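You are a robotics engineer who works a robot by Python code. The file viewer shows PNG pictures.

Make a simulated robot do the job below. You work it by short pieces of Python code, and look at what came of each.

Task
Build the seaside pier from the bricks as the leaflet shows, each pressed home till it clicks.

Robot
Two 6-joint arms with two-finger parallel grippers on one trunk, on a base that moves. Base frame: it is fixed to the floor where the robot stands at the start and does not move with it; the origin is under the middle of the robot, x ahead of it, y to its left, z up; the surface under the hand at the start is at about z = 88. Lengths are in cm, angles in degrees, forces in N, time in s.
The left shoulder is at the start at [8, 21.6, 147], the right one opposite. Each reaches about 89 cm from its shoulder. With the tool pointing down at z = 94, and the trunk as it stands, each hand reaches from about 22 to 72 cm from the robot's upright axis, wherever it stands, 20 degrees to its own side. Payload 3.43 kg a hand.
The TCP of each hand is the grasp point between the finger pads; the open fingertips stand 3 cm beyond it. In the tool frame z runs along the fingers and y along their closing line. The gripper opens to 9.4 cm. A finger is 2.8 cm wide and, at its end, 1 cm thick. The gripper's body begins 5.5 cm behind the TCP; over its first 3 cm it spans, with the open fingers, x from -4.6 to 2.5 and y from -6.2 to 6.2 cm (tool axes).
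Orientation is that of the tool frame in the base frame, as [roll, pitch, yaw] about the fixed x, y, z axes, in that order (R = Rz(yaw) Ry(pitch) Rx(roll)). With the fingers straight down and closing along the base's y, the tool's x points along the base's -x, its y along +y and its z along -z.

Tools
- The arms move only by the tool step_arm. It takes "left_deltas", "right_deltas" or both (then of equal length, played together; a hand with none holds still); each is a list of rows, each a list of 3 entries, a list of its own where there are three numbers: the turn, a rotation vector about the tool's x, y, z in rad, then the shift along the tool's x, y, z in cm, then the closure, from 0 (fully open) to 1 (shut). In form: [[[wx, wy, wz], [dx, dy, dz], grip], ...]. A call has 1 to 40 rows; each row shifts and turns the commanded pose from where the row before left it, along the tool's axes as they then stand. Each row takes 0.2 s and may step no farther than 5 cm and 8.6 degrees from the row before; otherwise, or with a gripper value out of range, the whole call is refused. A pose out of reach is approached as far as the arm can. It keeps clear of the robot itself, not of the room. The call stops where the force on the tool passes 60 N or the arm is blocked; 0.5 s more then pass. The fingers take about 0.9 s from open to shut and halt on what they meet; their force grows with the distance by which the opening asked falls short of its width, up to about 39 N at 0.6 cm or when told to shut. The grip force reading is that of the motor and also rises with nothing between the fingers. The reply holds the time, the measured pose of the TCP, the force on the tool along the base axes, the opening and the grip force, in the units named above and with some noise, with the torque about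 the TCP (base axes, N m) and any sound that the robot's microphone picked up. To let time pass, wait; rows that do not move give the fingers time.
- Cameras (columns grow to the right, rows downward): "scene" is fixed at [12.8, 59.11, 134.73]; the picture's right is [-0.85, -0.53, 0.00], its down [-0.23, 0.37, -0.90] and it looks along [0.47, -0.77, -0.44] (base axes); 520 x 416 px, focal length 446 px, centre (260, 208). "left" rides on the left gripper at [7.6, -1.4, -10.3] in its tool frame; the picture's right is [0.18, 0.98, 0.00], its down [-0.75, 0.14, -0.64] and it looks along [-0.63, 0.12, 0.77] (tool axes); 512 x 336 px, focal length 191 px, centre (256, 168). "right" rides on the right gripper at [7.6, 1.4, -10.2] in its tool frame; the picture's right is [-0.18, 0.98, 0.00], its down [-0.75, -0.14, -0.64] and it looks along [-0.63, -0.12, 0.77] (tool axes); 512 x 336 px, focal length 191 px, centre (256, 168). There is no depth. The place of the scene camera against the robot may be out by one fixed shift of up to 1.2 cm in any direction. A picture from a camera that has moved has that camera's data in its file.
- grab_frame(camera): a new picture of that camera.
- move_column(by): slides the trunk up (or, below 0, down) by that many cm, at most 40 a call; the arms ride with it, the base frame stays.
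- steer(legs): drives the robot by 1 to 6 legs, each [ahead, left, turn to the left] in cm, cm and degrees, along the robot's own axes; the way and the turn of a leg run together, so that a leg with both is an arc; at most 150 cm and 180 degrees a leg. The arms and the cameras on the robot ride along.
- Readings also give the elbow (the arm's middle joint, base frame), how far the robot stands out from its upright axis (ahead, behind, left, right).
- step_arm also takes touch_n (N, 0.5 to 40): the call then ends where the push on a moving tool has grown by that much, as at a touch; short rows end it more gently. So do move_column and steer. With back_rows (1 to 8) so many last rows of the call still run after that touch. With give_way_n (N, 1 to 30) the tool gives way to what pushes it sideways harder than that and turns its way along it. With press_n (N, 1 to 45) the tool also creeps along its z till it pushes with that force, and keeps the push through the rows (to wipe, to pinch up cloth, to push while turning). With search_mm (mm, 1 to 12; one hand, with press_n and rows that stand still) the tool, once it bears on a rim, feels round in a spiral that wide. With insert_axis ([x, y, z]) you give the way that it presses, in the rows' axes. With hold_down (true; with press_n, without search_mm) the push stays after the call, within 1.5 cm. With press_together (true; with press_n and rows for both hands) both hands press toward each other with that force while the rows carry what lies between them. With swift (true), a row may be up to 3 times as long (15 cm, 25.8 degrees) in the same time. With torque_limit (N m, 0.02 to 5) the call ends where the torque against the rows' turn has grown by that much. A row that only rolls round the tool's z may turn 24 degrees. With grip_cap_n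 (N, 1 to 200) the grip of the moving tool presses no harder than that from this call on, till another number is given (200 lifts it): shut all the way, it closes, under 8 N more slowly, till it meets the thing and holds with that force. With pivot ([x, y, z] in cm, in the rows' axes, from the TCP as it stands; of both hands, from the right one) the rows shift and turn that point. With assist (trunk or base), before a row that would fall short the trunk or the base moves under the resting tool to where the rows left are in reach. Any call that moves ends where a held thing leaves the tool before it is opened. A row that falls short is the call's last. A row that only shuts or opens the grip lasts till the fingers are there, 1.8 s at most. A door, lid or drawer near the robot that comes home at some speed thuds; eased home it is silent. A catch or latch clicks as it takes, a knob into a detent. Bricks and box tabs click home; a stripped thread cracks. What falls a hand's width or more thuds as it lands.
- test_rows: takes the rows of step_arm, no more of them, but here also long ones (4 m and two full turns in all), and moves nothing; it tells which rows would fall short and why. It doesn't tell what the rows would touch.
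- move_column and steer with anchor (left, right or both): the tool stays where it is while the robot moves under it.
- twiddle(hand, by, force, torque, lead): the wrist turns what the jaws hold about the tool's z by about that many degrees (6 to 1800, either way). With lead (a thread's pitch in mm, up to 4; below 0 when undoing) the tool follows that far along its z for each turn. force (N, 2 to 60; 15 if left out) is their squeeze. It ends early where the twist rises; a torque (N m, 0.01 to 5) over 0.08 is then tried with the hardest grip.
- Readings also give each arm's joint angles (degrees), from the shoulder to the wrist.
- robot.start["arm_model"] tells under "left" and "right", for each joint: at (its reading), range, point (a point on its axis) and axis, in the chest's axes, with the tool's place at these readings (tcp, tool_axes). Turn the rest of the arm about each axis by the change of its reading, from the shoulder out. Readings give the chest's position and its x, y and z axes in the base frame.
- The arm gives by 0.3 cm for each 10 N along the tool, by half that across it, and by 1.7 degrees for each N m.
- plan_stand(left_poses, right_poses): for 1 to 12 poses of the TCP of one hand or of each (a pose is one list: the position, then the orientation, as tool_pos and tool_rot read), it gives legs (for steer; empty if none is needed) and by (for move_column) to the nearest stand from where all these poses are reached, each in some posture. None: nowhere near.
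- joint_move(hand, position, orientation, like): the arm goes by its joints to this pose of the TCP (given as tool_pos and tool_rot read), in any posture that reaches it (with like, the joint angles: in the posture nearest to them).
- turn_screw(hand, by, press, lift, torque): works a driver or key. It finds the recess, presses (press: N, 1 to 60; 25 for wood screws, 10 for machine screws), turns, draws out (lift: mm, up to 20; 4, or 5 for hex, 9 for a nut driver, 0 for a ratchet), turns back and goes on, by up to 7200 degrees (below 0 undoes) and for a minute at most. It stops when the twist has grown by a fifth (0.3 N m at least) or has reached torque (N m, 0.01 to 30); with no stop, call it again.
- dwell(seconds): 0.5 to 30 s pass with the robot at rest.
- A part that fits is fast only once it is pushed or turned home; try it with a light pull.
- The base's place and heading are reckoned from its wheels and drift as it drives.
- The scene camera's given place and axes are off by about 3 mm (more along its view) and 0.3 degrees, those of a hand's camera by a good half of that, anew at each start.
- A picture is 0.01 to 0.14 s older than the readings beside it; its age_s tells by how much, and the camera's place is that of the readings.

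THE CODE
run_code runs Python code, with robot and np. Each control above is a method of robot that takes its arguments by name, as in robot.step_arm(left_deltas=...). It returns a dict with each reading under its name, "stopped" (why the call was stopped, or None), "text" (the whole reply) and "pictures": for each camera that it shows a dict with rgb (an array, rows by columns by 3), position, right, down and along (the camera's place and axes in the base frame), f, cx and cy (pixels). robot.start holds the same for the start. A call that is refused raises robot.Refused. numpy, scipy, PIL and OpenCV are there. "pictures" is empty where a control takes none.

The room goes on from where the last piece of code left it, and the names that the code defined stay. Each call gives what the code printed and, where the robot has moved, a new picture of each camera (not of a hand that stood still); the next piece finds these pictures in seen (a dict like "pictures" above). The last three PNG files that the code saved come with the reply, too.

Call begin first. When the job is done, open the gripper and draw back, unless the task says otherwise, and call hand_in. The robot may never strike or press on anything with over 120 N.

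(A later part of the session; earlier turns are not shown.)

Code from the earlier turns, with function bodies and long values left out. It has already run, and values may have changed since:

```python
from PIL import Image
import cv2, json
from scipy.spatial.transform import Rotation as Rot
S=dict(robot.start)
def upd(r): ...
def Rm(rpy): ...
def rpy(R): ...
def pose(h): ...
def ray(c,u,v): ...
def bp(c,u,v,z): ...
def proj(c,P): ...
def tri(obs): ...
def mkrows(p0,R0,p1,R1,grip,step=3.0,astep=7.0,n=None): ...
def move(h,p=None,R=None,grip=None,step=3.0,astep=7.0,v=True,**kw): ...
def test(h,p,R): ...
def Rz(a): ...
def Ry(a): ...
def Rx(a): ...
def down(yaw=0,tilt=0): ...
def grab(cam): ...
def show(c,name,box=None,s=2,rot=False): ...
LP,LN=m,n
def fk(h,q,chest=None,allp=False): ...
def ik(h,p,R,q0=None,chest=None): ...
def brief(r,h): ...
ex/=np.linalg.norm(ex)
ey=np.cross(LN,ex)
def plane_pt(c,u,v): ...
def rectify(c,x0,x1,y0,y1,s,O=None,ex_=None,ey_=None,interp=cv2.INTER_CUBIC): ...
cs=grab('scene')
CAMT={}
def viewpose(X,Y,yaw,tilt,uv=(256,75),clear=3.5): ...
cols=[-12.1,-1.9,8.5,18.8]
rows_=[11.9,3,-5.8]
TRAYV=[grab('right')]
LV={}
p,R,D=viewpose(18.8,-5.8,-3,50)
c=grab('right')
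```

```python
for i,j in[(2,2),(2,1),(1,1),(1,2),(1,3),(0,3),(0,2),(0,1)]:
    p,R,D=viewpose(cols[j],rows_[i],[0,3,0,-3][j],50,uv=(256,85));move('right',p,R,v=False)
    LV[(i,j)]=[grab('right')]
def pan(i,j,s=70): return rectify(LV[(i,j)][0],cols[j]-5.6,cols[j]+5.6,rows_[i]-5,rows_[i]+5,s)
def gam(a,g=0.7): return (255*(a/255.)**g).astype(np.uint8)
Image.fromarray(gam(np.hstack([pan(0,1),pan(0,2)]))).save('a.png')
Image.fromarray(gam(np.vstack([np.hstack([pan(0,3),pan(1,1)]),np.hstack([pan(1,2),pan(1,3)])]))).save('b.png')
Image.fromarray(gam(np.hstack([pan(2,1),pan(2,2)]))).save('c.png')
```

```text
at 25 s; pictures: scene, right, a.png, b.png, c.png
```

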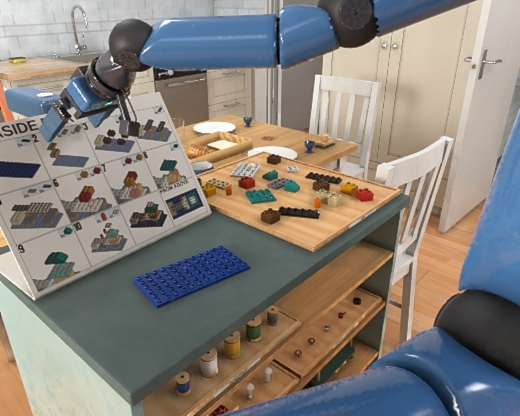

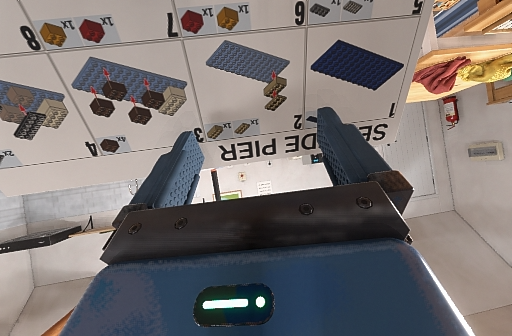

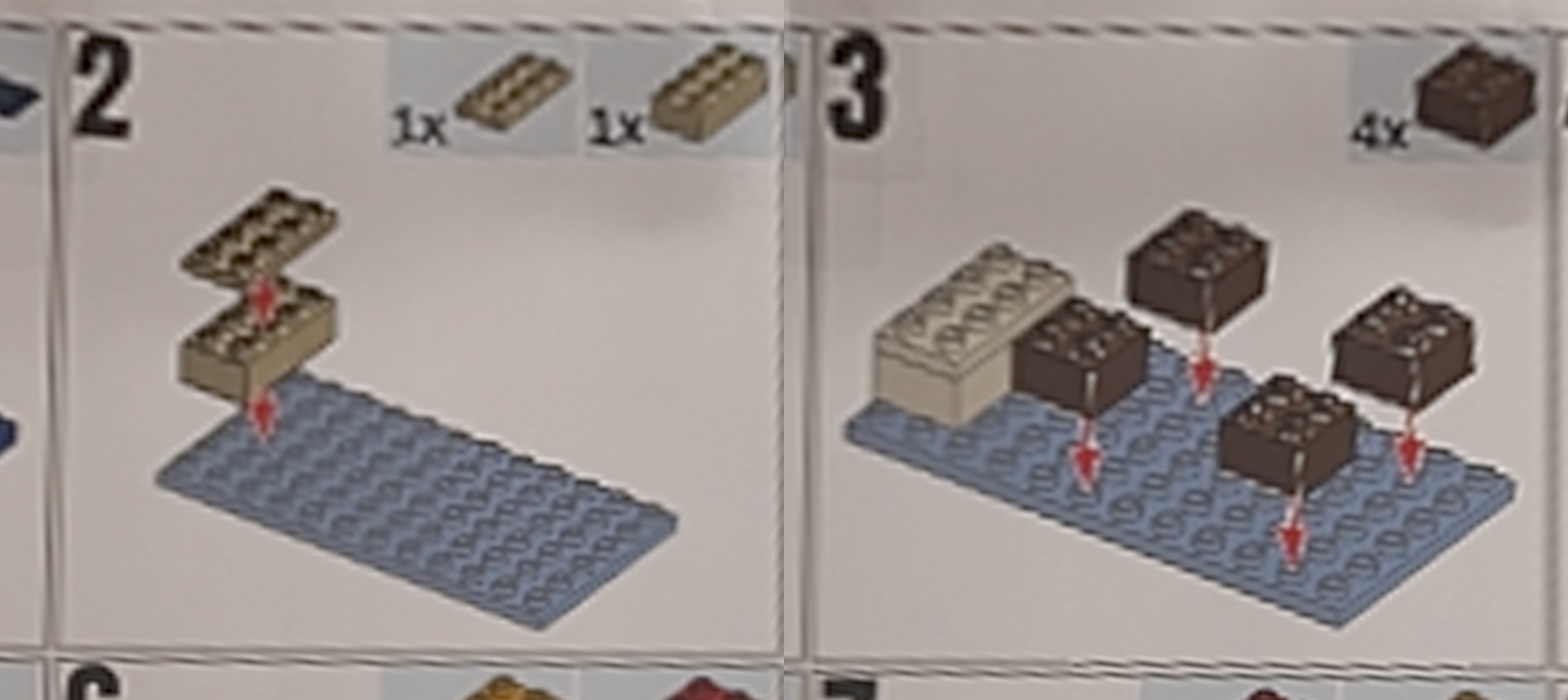

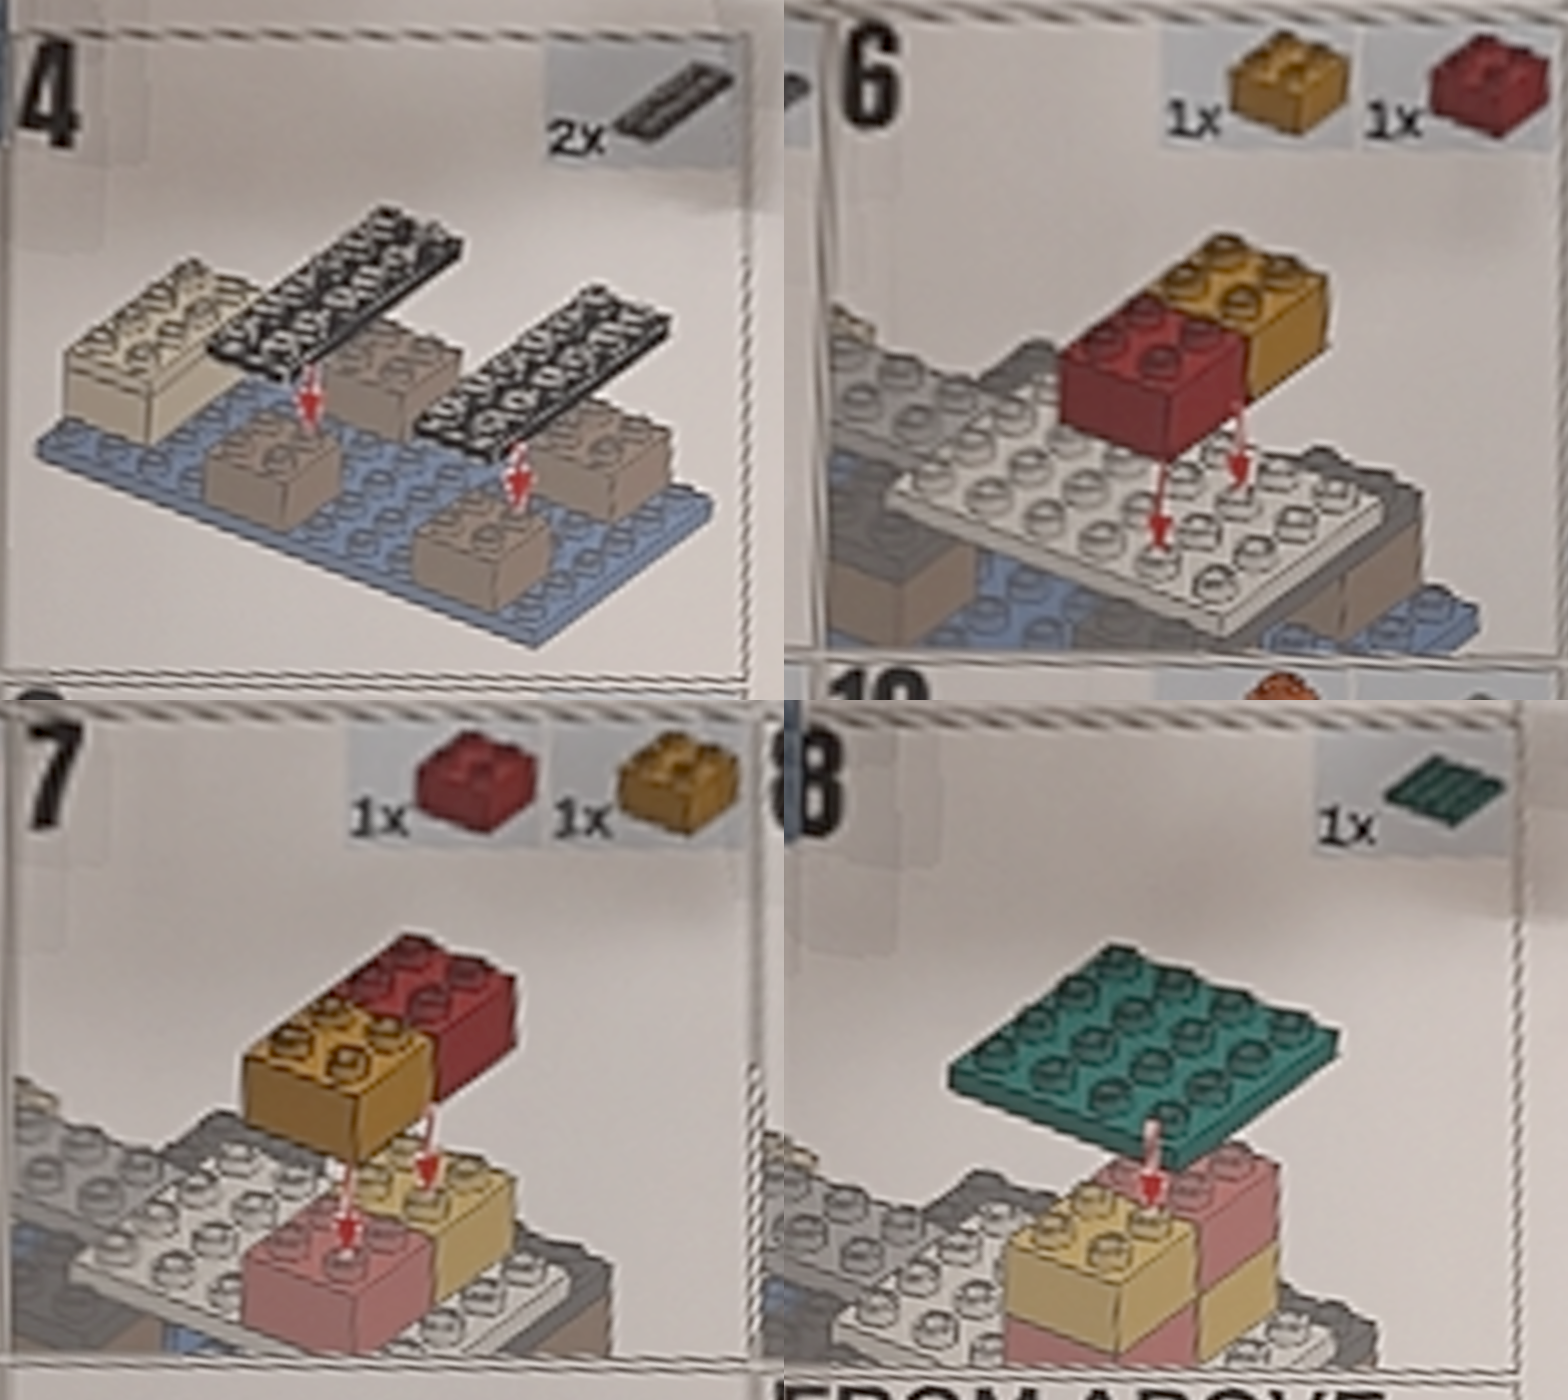

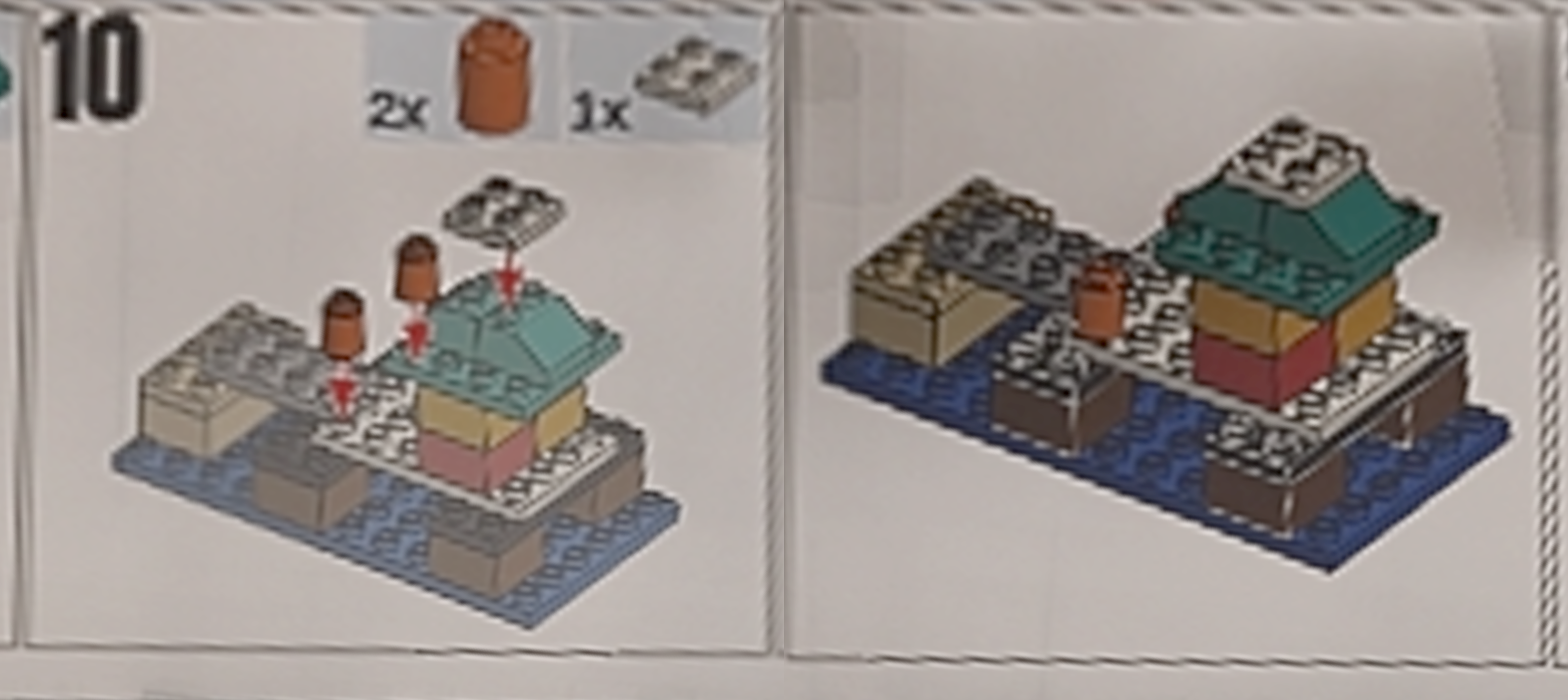

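```python
def pan2(i,j,k,s=70): return rectify(LV[k][0],cols[j]-5.6,cols[j]+5.6,rows_[i]-5,rows_[i]+5,s)
Image.fromarray(gam(np.hstack([pan2(1,0,(1,1)),pan2(2,0,(2,1))]))).save('a.png')
Image.fromarray(gam(pan2(0,0,(0,1)))).save('b.png')
move('right',[70,0,110],down(3,48))
move('right',[58,-8,102],down(0,20))
```

```text
right t 26.3 pos [70.17, 0.04, 109.72] rot [179.9, 47.5, -176.9] F [-0.1, -0.8, 0.3] w 9.39 g 0.1  
right t 28.0 pos [57.92, -7.77, 102.08] rot [179.8, 20.5, 179.8] F [-0.5, 0.4, -0.5] w 9.39 g 0.0
at 28 s; pictures: scene, right, a.png, b.png
```

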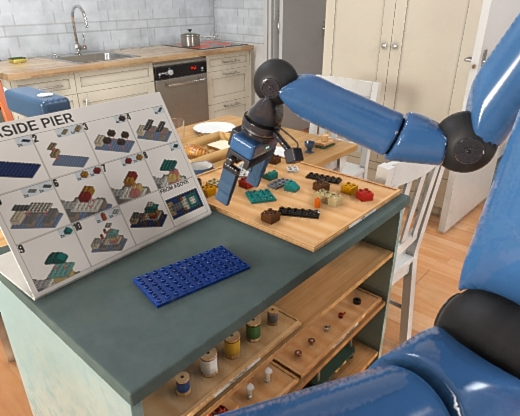

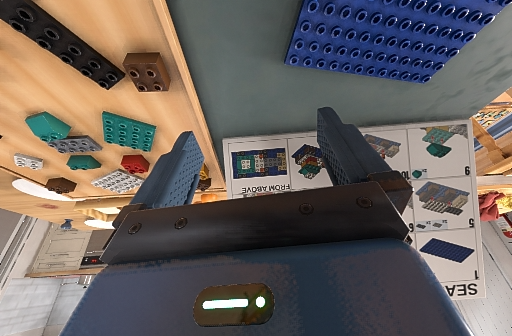

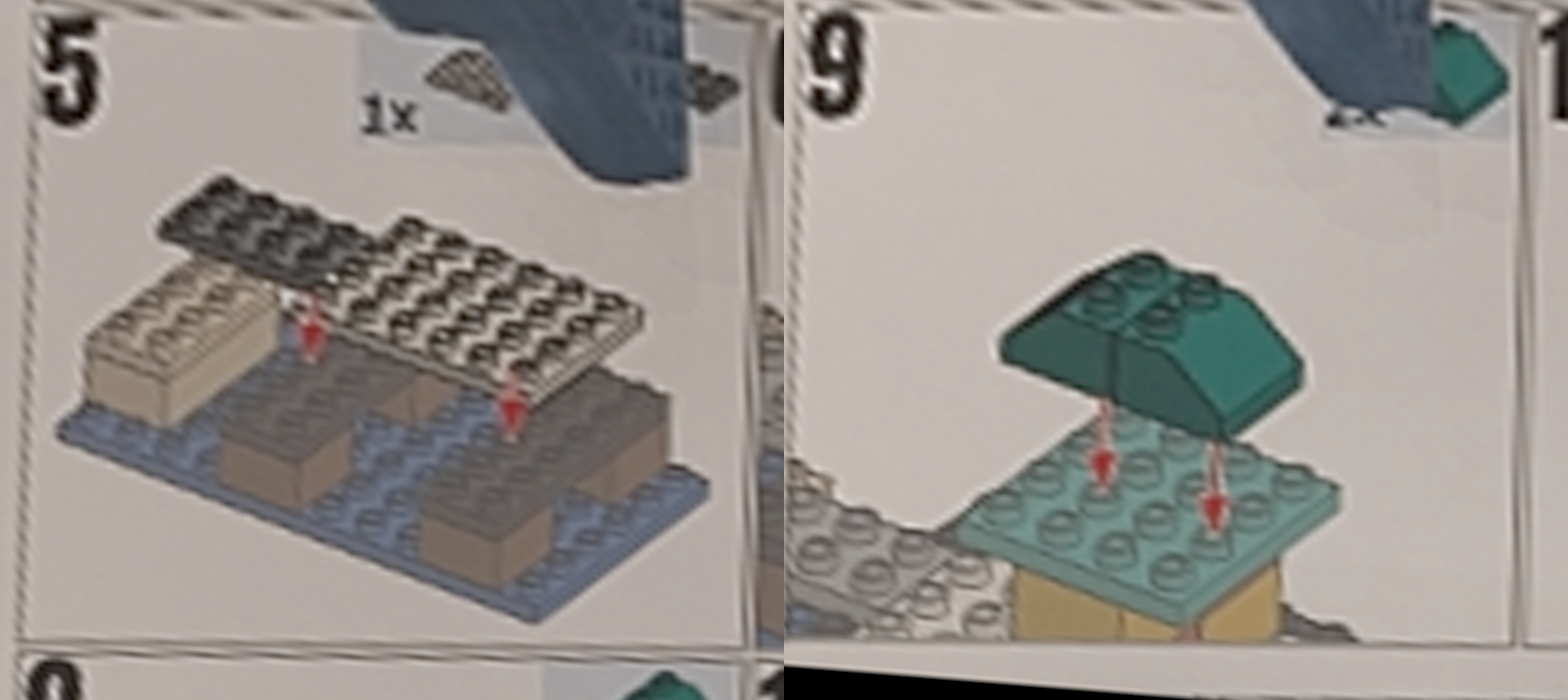

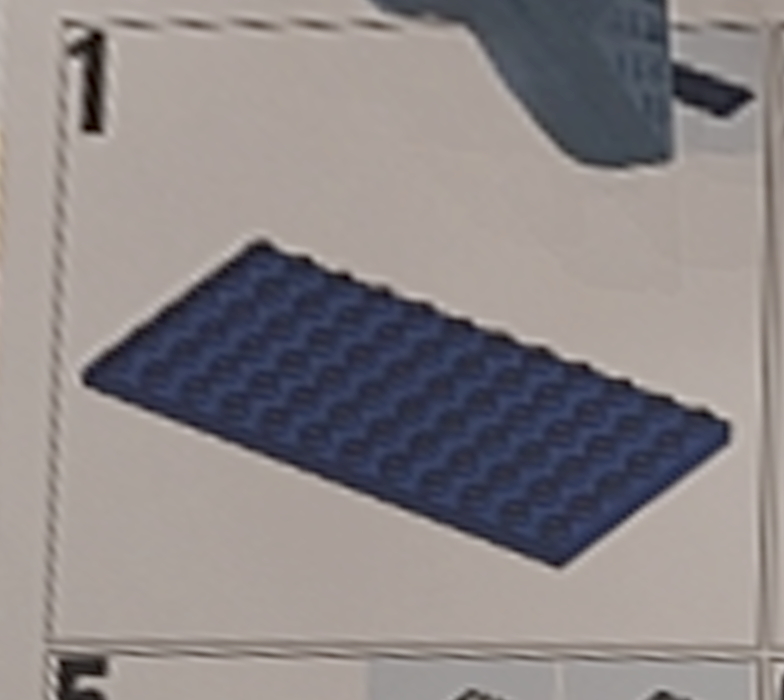

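```python
CAL=[]
def snap(h='right',n=1):
    acc=[];ps=[];rs=[]
    for i in range(n):
        r=upd(robot.grab_frame(camera=h)) ; c=r['pictures'][h];acc.append(c['rgb'].astype(np.float32));ps.append(c['position']);rs.append(np.array([c['right'],c['down'],c['along']]).T)
    c=dict(c);c['rgb']=np.clip(np.mean(acc,0)+.5,0,255).astype(np.uint8);c['ps']=np.array(ps);c['rs']=np.array(rs);c['tool']=pose(h);c['keys']=list(r.keys())
    return c
c=snap(n=4);print(c['keys'],c['ps'],c['rs'][:,:,2],c['tool'])
TV=[]
for p,yaw,t in[([56,-24,102],0,5),([66,-24,103],0,12),([68,-42,103],-10,12),([54,-42,100],-10,0),([44,-40,100],-10,0)]:
    print(ik('right',np.array(p,float),down(yaw,t))[1])
    move('right',p,down(yaw,t));TV.append(snap(n=2))
X=np.array([1.,0,0]);Y=np.array([0,1.,0]);Z=np.array([0,0,1.])
def top(c,x0,x1,y0,y1,z,s):  # picture up = +x, picture right = -y
    return rectify(c,-y1,-y0,x0,x1,s,O=np.array([0,0,z]),ex_=-Y,ey_=X)
Image.fromarray(np.hstack([top(TV[1],50,90,-50,-5,89,18),top(TV[2],50,90,-62,-20,89,18)])).save('a.png')
Image.fromarray(np.hstack([top(TV[0],35,75,-50,-5,89,18),top(TV[3],35,75,-62,-20,89,18)])).save('b.png')
```

```text
['stopped', 'text', 'taken', 'pictures'] [[ 47.2   -6.46 108.99]
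 [ 47.2   -6.46 108.99]
 [ 47.2   -6.46 108.99]
 [ 47.2   -6.46 108.99]] [[ 0.86 -0.12 -0.5 ]
 [ 0.86 -0.12 -0.5 ]
 [ 0.86 -0.12 -0.5 ]
 [ 0.86 -0.12 -0.5 ]] (array([ 57.92,  -7.77, 102.08]), array([[-0.94,  0.  ,  0.35],
       [ 0.  ,  1.  ,  0.  ],
       [-0.35,  0.  , -0.94]]))
1.0263606172374544e-11
right t 29.7 pos [56.11, -23.97, 102.37] rot [180.0, 5.0, -179.9] F [0.1, -0.3, 0.0] w 9.39 g 0.0  
8.297442888787015e-11
right t 31.1 pos [66.05, -24.13, 102.86] rot [-179.7, 11.7, -179.9] F [0.6, -0.7, -0.2] w 9.39 g 0.0  
4.511283677061364e-14
right t 32.8 pos [67.91, -42.09, 102.99] rot [179.6, 11.9, 170.0] F [1.5, 0.4, 1.1] w 9.39 g 0.1  
1.517094632323625e-10
right t 34.4 pos [54.05, -41.58, 99.84] rot [-179.9, 0.3, 170.0] F [-0.3, -0.8, 0.3] w 9.39 g 0.1  
6.268368859437067e-12
right t 35.7 pos [43.83, -40.06, 100.09] rot [179.9, -0.1, 170.0] F [0.2, 0.3, -0.8] w 9.39 g 0.0
at 36 s; pictures: scene, right, a.png, b.png
```

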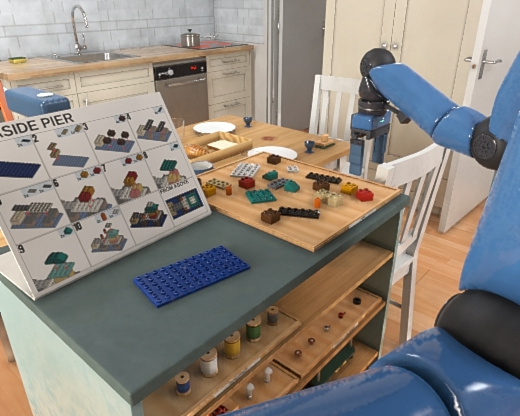

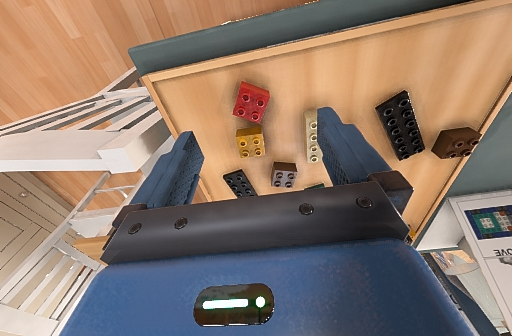

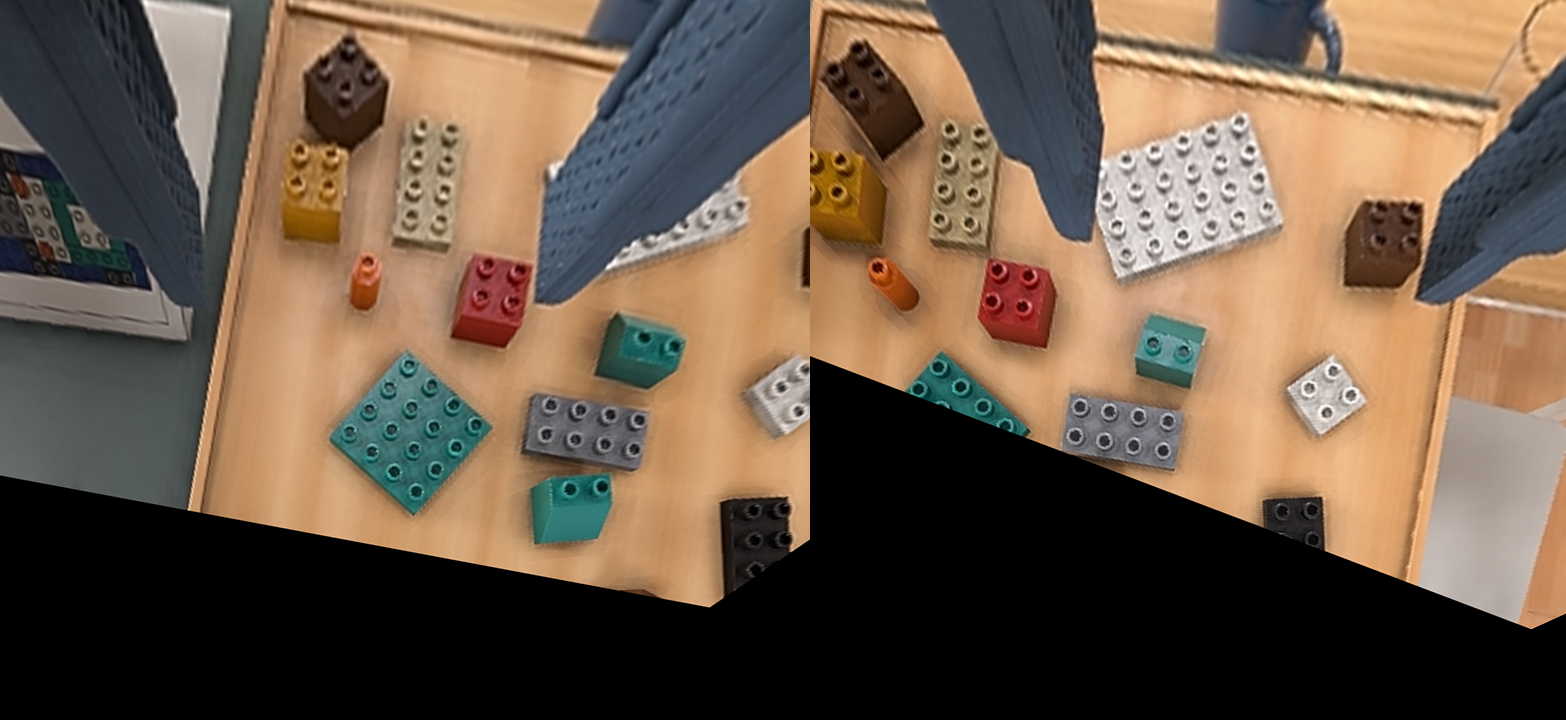

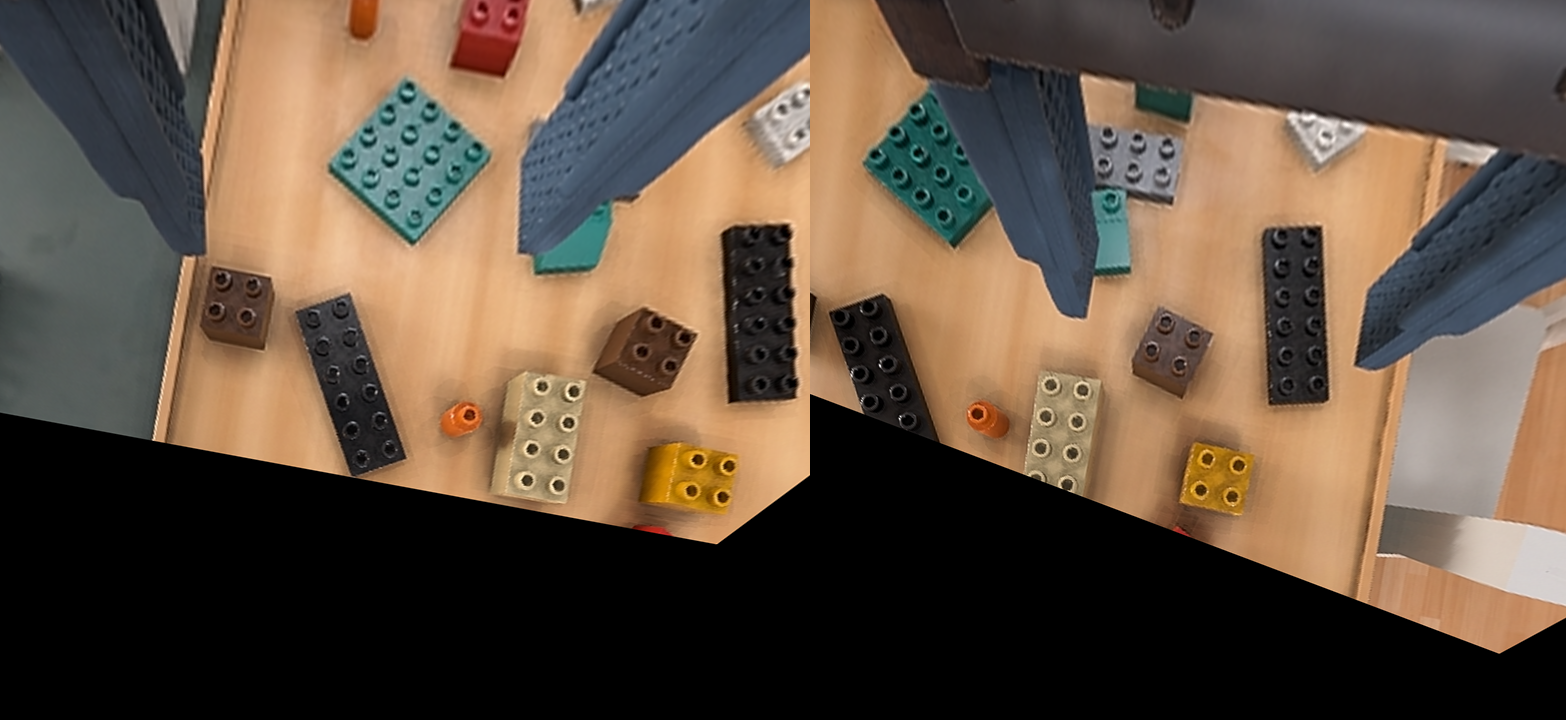

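```python
def dwell(s=0.5): return upd(robot.dwell(seconds=s))
def snap(h='right',n=2,wait=0.5):
    if wait: dwell(wait)
    acc=[]
    for i in range(n):
        c=robot.grab_frame(camera=h)['pictures'][h];acc.append(c['rgb'].astype(np.float32))
    c=dict(c);c['rgb']=np.clip(np.mean(acc,0)+.5,0,255).astype(np.uint8);c['tool']=pose(h);c['q']=list(S[h+'_joint angles']);c['w']=S[h+'_width']
    return c
CV=[]
plan=[([54,-32,99],0,0),([56,-32,99],35,0),([57,-30,99],70,0),([58,-30,99],105,0),([58,-32,99],140,0),([57,-32,101],70,-15),([60,-34,103],0,25),([56,-34,98],-35,0),([58,-34,98],-70,0),([58,-36,98],-105,0),([58,-34,98],-140,0),([58,-34,101],-60,15),([52,-30,97],0,-15),([60,-30,97],0,0)]
print([round(ik('right',np.array(p,float),down(y,t),q0=[10,20,0,90,0,-105,-10-y])[1],1) for p,y,t in plan])
for p,y,t in plan:
    r=move('right',p,down(y,t),v=False);c=snap();CV.append(c)
    p0,R0=c['tool'];A=np.array([c['right'],c['down'],c['along']]).T
    print(p0-p,rpy(R0),R0.T@(c['position']-p0),Rot.from_matrix(R0.T@A).as_euler('xyz',degrees=True),'short' if 'reach' in r['text'] else '')
Image.fromarray(np.vstack([np.hstack([CV[3*i+j]['rgb'][:230] for j in range(3)]) for i in range(4)])).save('a.png')
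show(CV[-1],'b.png',(100,0,420,200),5)
```

```text
[np.float64(0.0), np.float64(0.0), np.float64(0.0), np.float64(0.0), np.float64(0.0), np.float64(0.0), np.float64(0.0), np.float64(0.0), np.float64(0.0), np.float64(0.0), np.float64(0.0), np.float64(0.0), np.float64(0.0), np.float64(0.0)]
[ 0.34 -0.17 -0.06] [-179.9    0.   179.9] [  7.68   1.58 -10.23] [-39.91   0.1  100.62] 
[-0.17  0.12  0.09] [-180.    -0.1 -144.9] [  7.66   1.46 -10.12] [-39.9    0.03 100.69] 
[ 0.22 -0.15 -0.02] [-180.     0.2 -110.2] [  7.64   1.75 -10.17] [-39.82  -0.1  100.59] 
[-0.12  0.03 -0.12] [-179.8   -0.2  -75. ] [  7.62   1.57 -10.13] [-39.83   0.07 100.66] 
[-0.09  0.04 -0.03] [180.    0.  -40.2] [  7.59   1.41 -10.24] [-39.79   0.06 100.55] 
[ 0.06 -0.09  0.01] [ 180.   -15.5 -109.7] [  7.62   1.5  -10.07] [-39.9    0.04 100.71] 
[-0.01  0.04  0.02] [179.6  24.9 180. ] [  7.82   1.59 -10.16] [-40.05  -0.11 100.65] 
[ 0.2  -0.09  0.05] [-180.    -0.1  144.6] [  7.73   1.38 -10.16] [-40.05  -0.02 100.51] 
[-0.33  0.03  0.01] [179.9   0.1 110. ] [  7.71   1.49 -10.02] [-39.87   0.03 100.44] 
[ 0.21  0.09 -0.02] [180.    0.   75.4] [  7.7    1.26 -10.06] [-40.08   0.01 100.83] 
[-0.17 -0.03 -0.09] [-179.9   -0.    39.8] [  7.56   1.5  -10.18] [-40.11   0.05 100.66] 
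[ 0.22  0.08 -0.02] [-179.9   15.   119.8] [  7.77   1.35 -10.13] [-39.86   0.04 100.57] 
[-0.13  0.08 -0.04] [ 179.9  -14.9 -179.7] [  7.54   1.22 -10.16] [-39.91  -0.07 100.7 ] 
[ 0.23 -0.16 -0.08] [-179.9    0.   179.7] [  7.8    1.36 -10.06] [-39.91  -0.05 100.67]
at 68 s; pictures: scene, right, a.png, b.png
```

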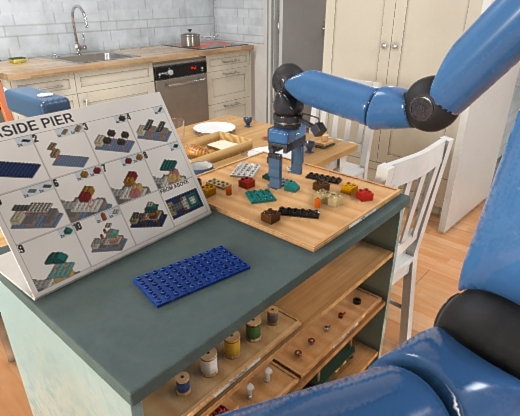

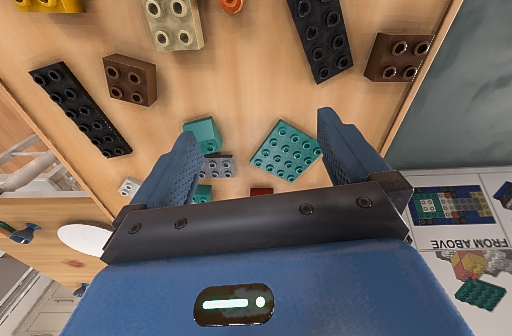

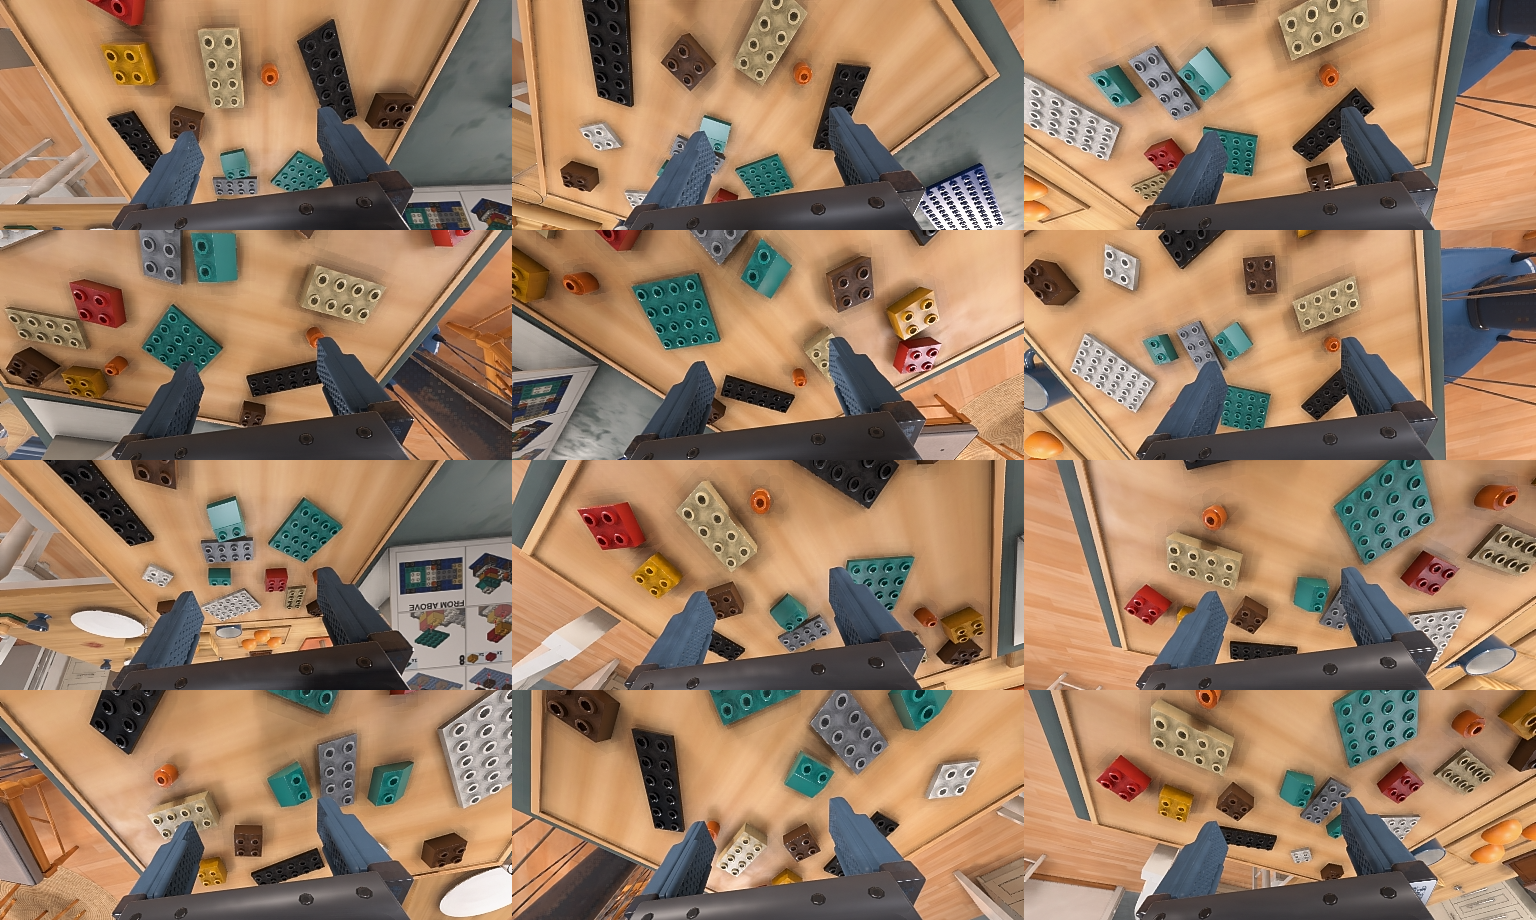

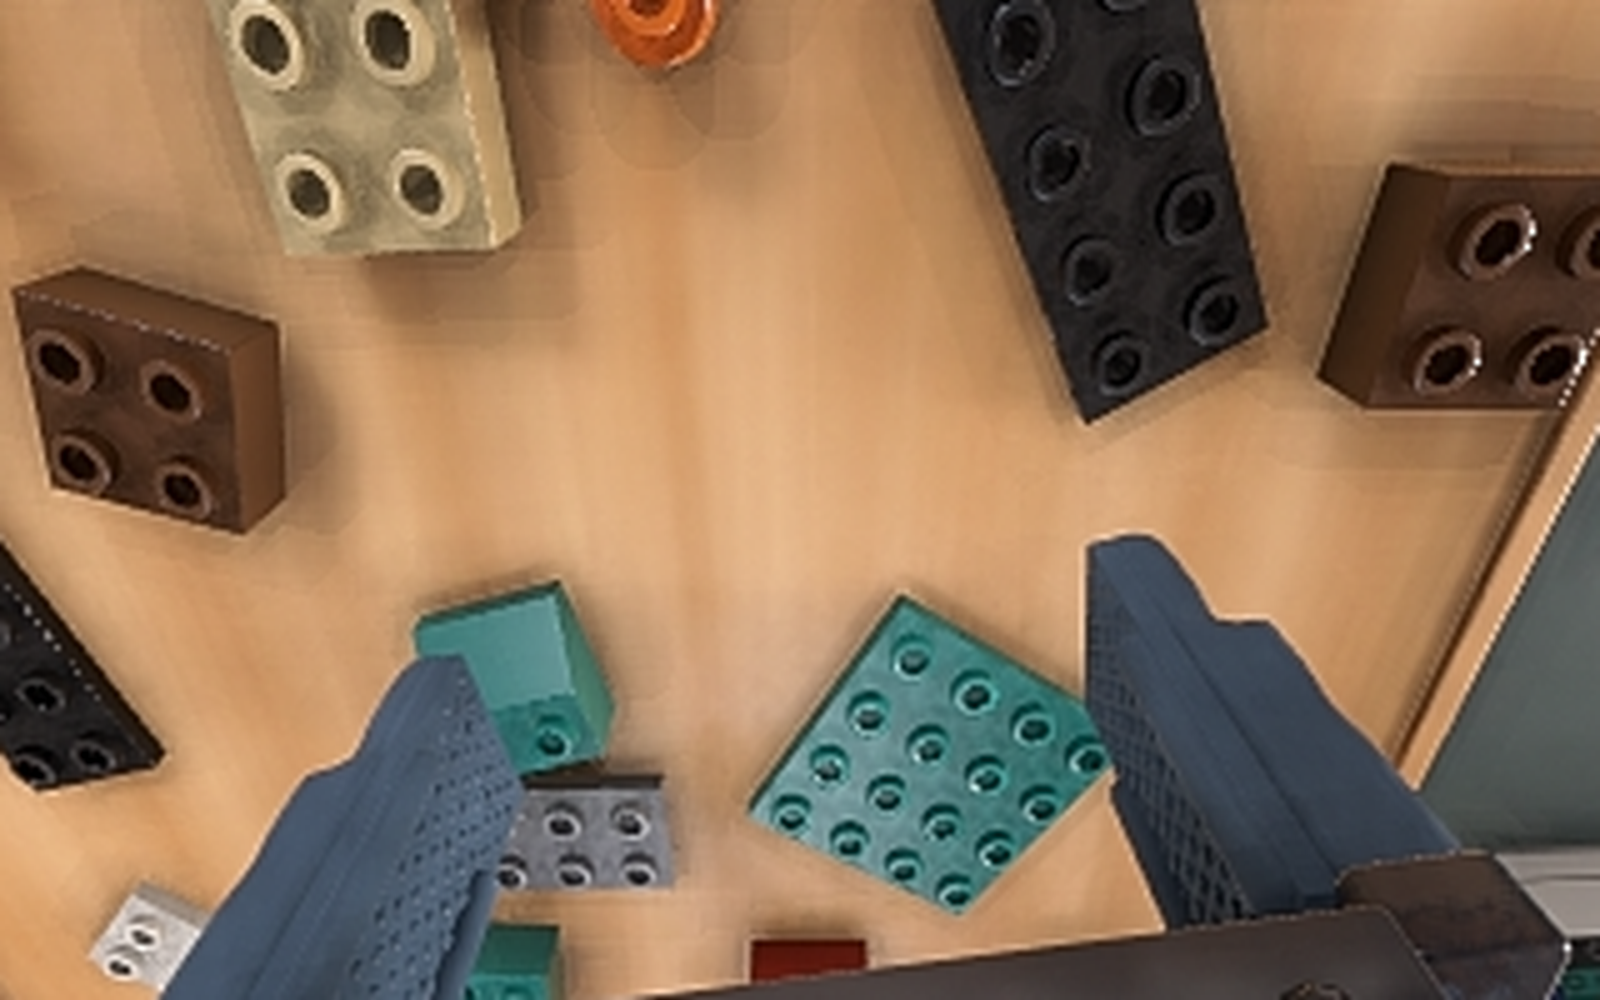

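```python
for i in range(6):
    c=snap(n=1);p0,R0=c['tool'];print(p0,S['right_tool_rot'],np.round(c['position'],3),np.round(c['along'],4).tolist(),c['q'],fk('right',c['q'])[0],S['chest position'],S['robot x, y, heading'])
```

```text
[ 60.22 -30.16  96.92] [-179.9, 0.0, 179.7] [ 52.43 -28.74 106.97] [0.6297, -0.124, -0.7669] [9.4, 29.1, 0.0, 68.2, -0.1, -97.3, -9.1] [ 60.16 -30.21  96.97] [0.08, 0.02, 146.94] [0.03, 0.14, 0.1]
[ 60.21 -30.16  96.92] [-179.9, 0.0, 179.7] [ 52.43 -28.74 106.98] [0.6297, -0.124, -0.7669] [9.4, 29.1, 0.0, 68.2, -0.1, -97.3, -9.1] [ 60.16 -30.21  96.97] [0.08, 0.02, 146.94] [0.03, 0.14, 0.1]
[ 60.22 -30.16  96.92] [-179.9, 0.0, 179.7] [ 52.43 -28.74 106.98] [0.6297, -0.124, -0.7669] [9.4, 29.1, 0.0, 68.2, -0.1, -97.3, -9.1] [ 60.16 -30.21  96.97] [0.08, 0.02, 146.94] [0.03, 0.14, 0.1]
[ 60.22 -30.16  96.92] [-179.9, 0.0, 179.7] [ 52.43 -28.74 106.98] [0.6297, -0.124, -0.7669] [9.4, 29.1, 0.0, 68.2, -0.1, -97.3, -9.1] [ 60.16 -30.21  96.97] [0.08, 0.02, 146.94] [0.03, 0.14, 0.1]
[ 60.22 -30.16  96.92] [-179.9, 0.0, 179.7] [ 52.43 -28.74 106.98] [0.6297, -0.124, -0.7669] [9.4, 29.1, 0.0, 68.2, -0.1, -97.3, -9.1] [ 60.16 -30.21  96.97] [0.08, 0.02, 146.94] [0.03, 0.14, 0.1]
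[ 60.22 -30.16  96.92] [-179.9, 0.0, 179.7] [ 52.43 -28.74 106.98] [0.6297, -0.124, -0.7669] [9.4, 29.1, 0.0, 68.2, -0.1, -97.3, -9.1] [ 60.16 -30.21  96.97] [0.08, 0.02, 146.94] [0.03, 0.14, 0.1]
at 72 s; pictures: scene
```

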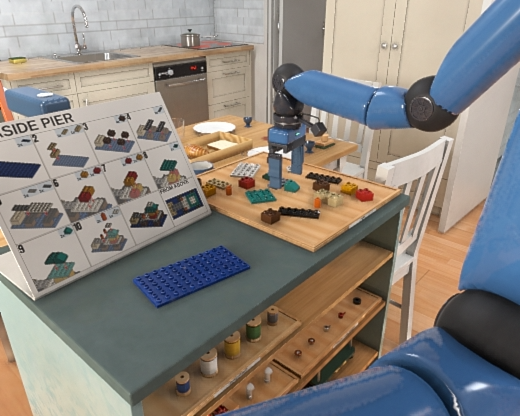

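```python
from scipy.ndimage import map_coordinates, gaussian_filter
PIT=1.6;G=dict(ro=0.48,ri=0.3,hs=0.36,gap=0.02,lip=0.34)
HB,HP=1.92,0.64
def studs(m):
    nx,ny,h,kind=m
    if kind=='slope': return np.array([[-0.8,-0.8],[-0.8,0.8]])   # low side toward +x
    return np.array([[(i-(nx-1)/2)*PIT,(j-(ny-1)/2)*PIT] for i in range(nx) for j in range(ny)])
def planes(m):
    nx,ny,h,kind=m;a=nx*PIT/2-G['gap'];b=ny*PIT/2-G['gap']
    if kind=='round':
        pl=[[np.cos(t),np.sin(t),0,a] for t in np.arange(12)*np.pi/6]+[[0,0,1,h],[0,0,-1,0]]
    else:
        pl=[[1,0,0,a],[-1,0,0,a],[0,1,0,b],[0,-1,0,b],[0,0,1,h],[0,0,-1,0]]
    if kind=='slope':
        n=np.array([h-G['lip'],0,a]);n=n/np.linalg.norm(n);pl.append([*n,n[2]*h])
    return np.array(pl,float)
def edges(m,camloc=None,ds=0.2):
    nx,ny,h,kind=m;a=nx*PIT/2-G['gap'];b=ny*PIT/2-G['gap'];P=[];T=[];K=[]
    def seg(p,q,k=0):
        p=np.array(p,float);q=np.array(q,float);L=np.linalg.norm(q-p);n=max(1,int(L/ds))
        for s in (np.arange(n)+.5)/n:
            if min(s,1-s)*L>0.08: P.append(p+s*(q-p));T.append((q-p)/L);K.append(k)
    def circ(x,y,z,r,n,k):
        for t in np.arange(n)*2*np.pi/n: P.append([x+r*np.cos(t),y+r*np.sin(t),z]);T.append([-np.sin(t),np.cos(t),0]);K.append(k)
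    if kind=='round':
        circ(0,0,0,a,28,0);circ(0,0,h,a,28,0)
        if camloc is not None:
            t=np.arctan2(camloc[1],camloc[0]);d=np.hypot(*camloc[:2])
            if d>1.5:
              for s in(1,-1):
                u=t+s*np.arccos(a/d);seg([a*np.cos(u),a*np.sin(u),0],[a*np.cos(u),a*np.sin(u),h])
    else:
        prof=[(-a,0),(a,0),(a,h),(-a,h)] if kind=='box' else [(-a,0),(a,0),(a,G['lip']),(0,h),(-a,h)]
        for i,(x,z) in enumerate(prof):
            x2,z2=prof[(i+1)%len(prof)]
            seg([x,-b,z],[x,b,z]);seg([x,-b,z],[x2,-b,z2]);seg([x,b,z],[x2,b,z2])
    for x,y in studs(m):
        circ(x,y,h+G['hs'],G['ri'],10,2);circ(x,y,h+G['hs'],G['ro'],12,1)
    return np.array(P),np.array(T),np.array(K)
def hit(pl,o,P,eps=0.03):
    # does the segment o->P cross the convex body (shrunk by eps)?
    d=P-o;num=(pl[:,3]-eps)-pl[:,:3]@o;den=d@pl[:,:3].T
    with np.errstate(all='ignore'): t=num/den
    t0=np.where(den<0,t,-1e9).max(1);t1=np.where(den>0,t,1e9).min(1)
    return (t0<t1)&(t0<1)&(t1>0)
def hitstuds(m,o,P):
    st=studs(m);h=m[2];out=np.zeros(len(P),bool);d=o-P
    for z in(h+G['hs']*.35,h+G['hs']*.7,h+G['hs']):
        t=(z-P[:,2])/d[:,2];q=P[:,:2]+t[:,None]*d[:,:2]
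        out|=(t>1e-4)&(np.linalg.norm(q[:,None]-st[None],axis=2).min(1)<G['ro']+.05)
    return out
B={}
def add(n,m,x,y,yaw,z=88.6): B[n]=dict(m=m,p=np.array([x,y,z],float),R=Rz(yaw))
b22=(2,2,HB,'box')
add('teal',(4,4,HP,'box'),66,-27.9,42);add('gray',(4,2,HP,'box'),66.2,-37.3,84);add('tanP',(4,2,HP,'box'),79.8,-28.8,-6)
add('white46',(6,4,HP,'box'),79.1,-40.6,110);add('white22',(2,2,HP,'box'),68,-48.7,35);add('blackA',(6,2,HP,'box'),53.6,-24.6,19);add('blackB',(6,2,HP,'box'),57.5,-47,1)
add('tanB',(4,2,HB,'box'),50.8,-34.4,-7);add('br1',b22,57.7,-18.2,-8);add('br2',b22,55.2,-39.9,-28);add('br3',b22,75.7,-51.4,-3);add('br4',b22,83.9,-24.2,38)
add('ye1',b22,48.2,-42.5,-8);add('ye2',b22,78.2,-22.4,-3);add('re1',b22,43.8,-41.5,-20);add('re2',b22,72.6,-31.9,-10)
add('or1',(1,1,HB,'round'),51.6,-30.3,0);add('or2',(1,1,HB,'round'),73.6,-25.2,0)
add('sl1',(2,2,HB,'slope'),61.6,-36.4,185);add('sl2',(2,2,HB,'slope'),70.3,-39.8,-14)
OPENMASK=np.zeros((336,512),np.uint8)
cv2.fillPoly(OPENMASK,[np.array([(0,336),(55,330),(97,258),(110,218),(128,204),(160,154),(171,150),(183,129),(195,129),(207,160),(196,202),(330,184),(315,130),(315,106),(332,105),(345,121),(356,122),(392,168),(416,188),(412,240),(470,336)])],1)
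OPENMASK=cv2.dilate(OPENMASK,np.ones((5,5),np.uint8))
def camA(c): return np.array([c['right'],c['down'],c['along']]).T
def vis_edges(c,n,objs=None):
    objs=B if objs is None else objs
    b=objs[n];o=np.array(c['position']);ol=b['R'].T@(o-b['p'])
    P,T,K=edges(b['m'],ol);ok=~hit(planes(b['m']),ol,P)&~hitstuds(b['m'],ol,P)
    W=P@b['R'].T+b['p']
    for k,b2 in objs.items():
        if k!=n and np.linalg.norm(b2['p']-b['p'])<16:
            o2=b2['R'].T@(o-b2['p']);W2=(W-b2['p'])@b2['R']
            pl=planes(b2['m']).copy();ok&=~hit(pl,o2,W2,0.0 if b2.get('on') else -0.08)&~hitstuds(b2['m'],o2,W2)
    ok&=((W-o)@np.array(c['along']))>2
    uv=proj(c,W);H,Wd=c['rgb'].shape[:2]
    ok&=(uv[:,0]>4)&(uv[:,0]<Wd-4)&(uv[:,1]>4)&(uv[:,1]<H-4)
    mk=c.get('mask',OPENMASK if Wd==512 else np.zeros((H,Wd),np.uint8))
    ok[ok]=mk[uv[ok,1].astype(int),uv[ok,0].astype(int)]==0
    return P[ok],T[ok],K[ok]
def overlay(c,names=None,box=None,s=3,objs=None,g=0.8):
    objs=B if objs is None else objs
    H,W=c['rgb'].shape[:2];box=box or (0,0,W,H)
    im=np.array(Image.fromarray(gam(c['rgb'],g)).crop(box).resize((int((box[2]-box[0])*s),int((box[3]-box[1])*s)),Image.BICUBIC))
    for n in (objs if names is None else names):
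        b=objs[n];P,T,K=vis_edges(c,n,objs)
        if len(P)==0: continue
        for (u,v),k in zip((proj(c,P@b['R'].T+b['p'])-box[:2])*s,K):
            cv2.circle(im,(int(u),int(v)),1,(0,255,0) if k==0 else (255,0,255),-1)
    return im
Image.fromarray(overlay(CV[2],box=(0,0,512,220))).save('a.png');Image.fromarray(overlay(TV[4],box=(0,0,512,220))).save('b.png');Image.fromarray(overlay(TV[2],box=(0,0,512,220))).save('c.png')
```

```text
at 72 s; pictures: a.png, b.png, c.png
```

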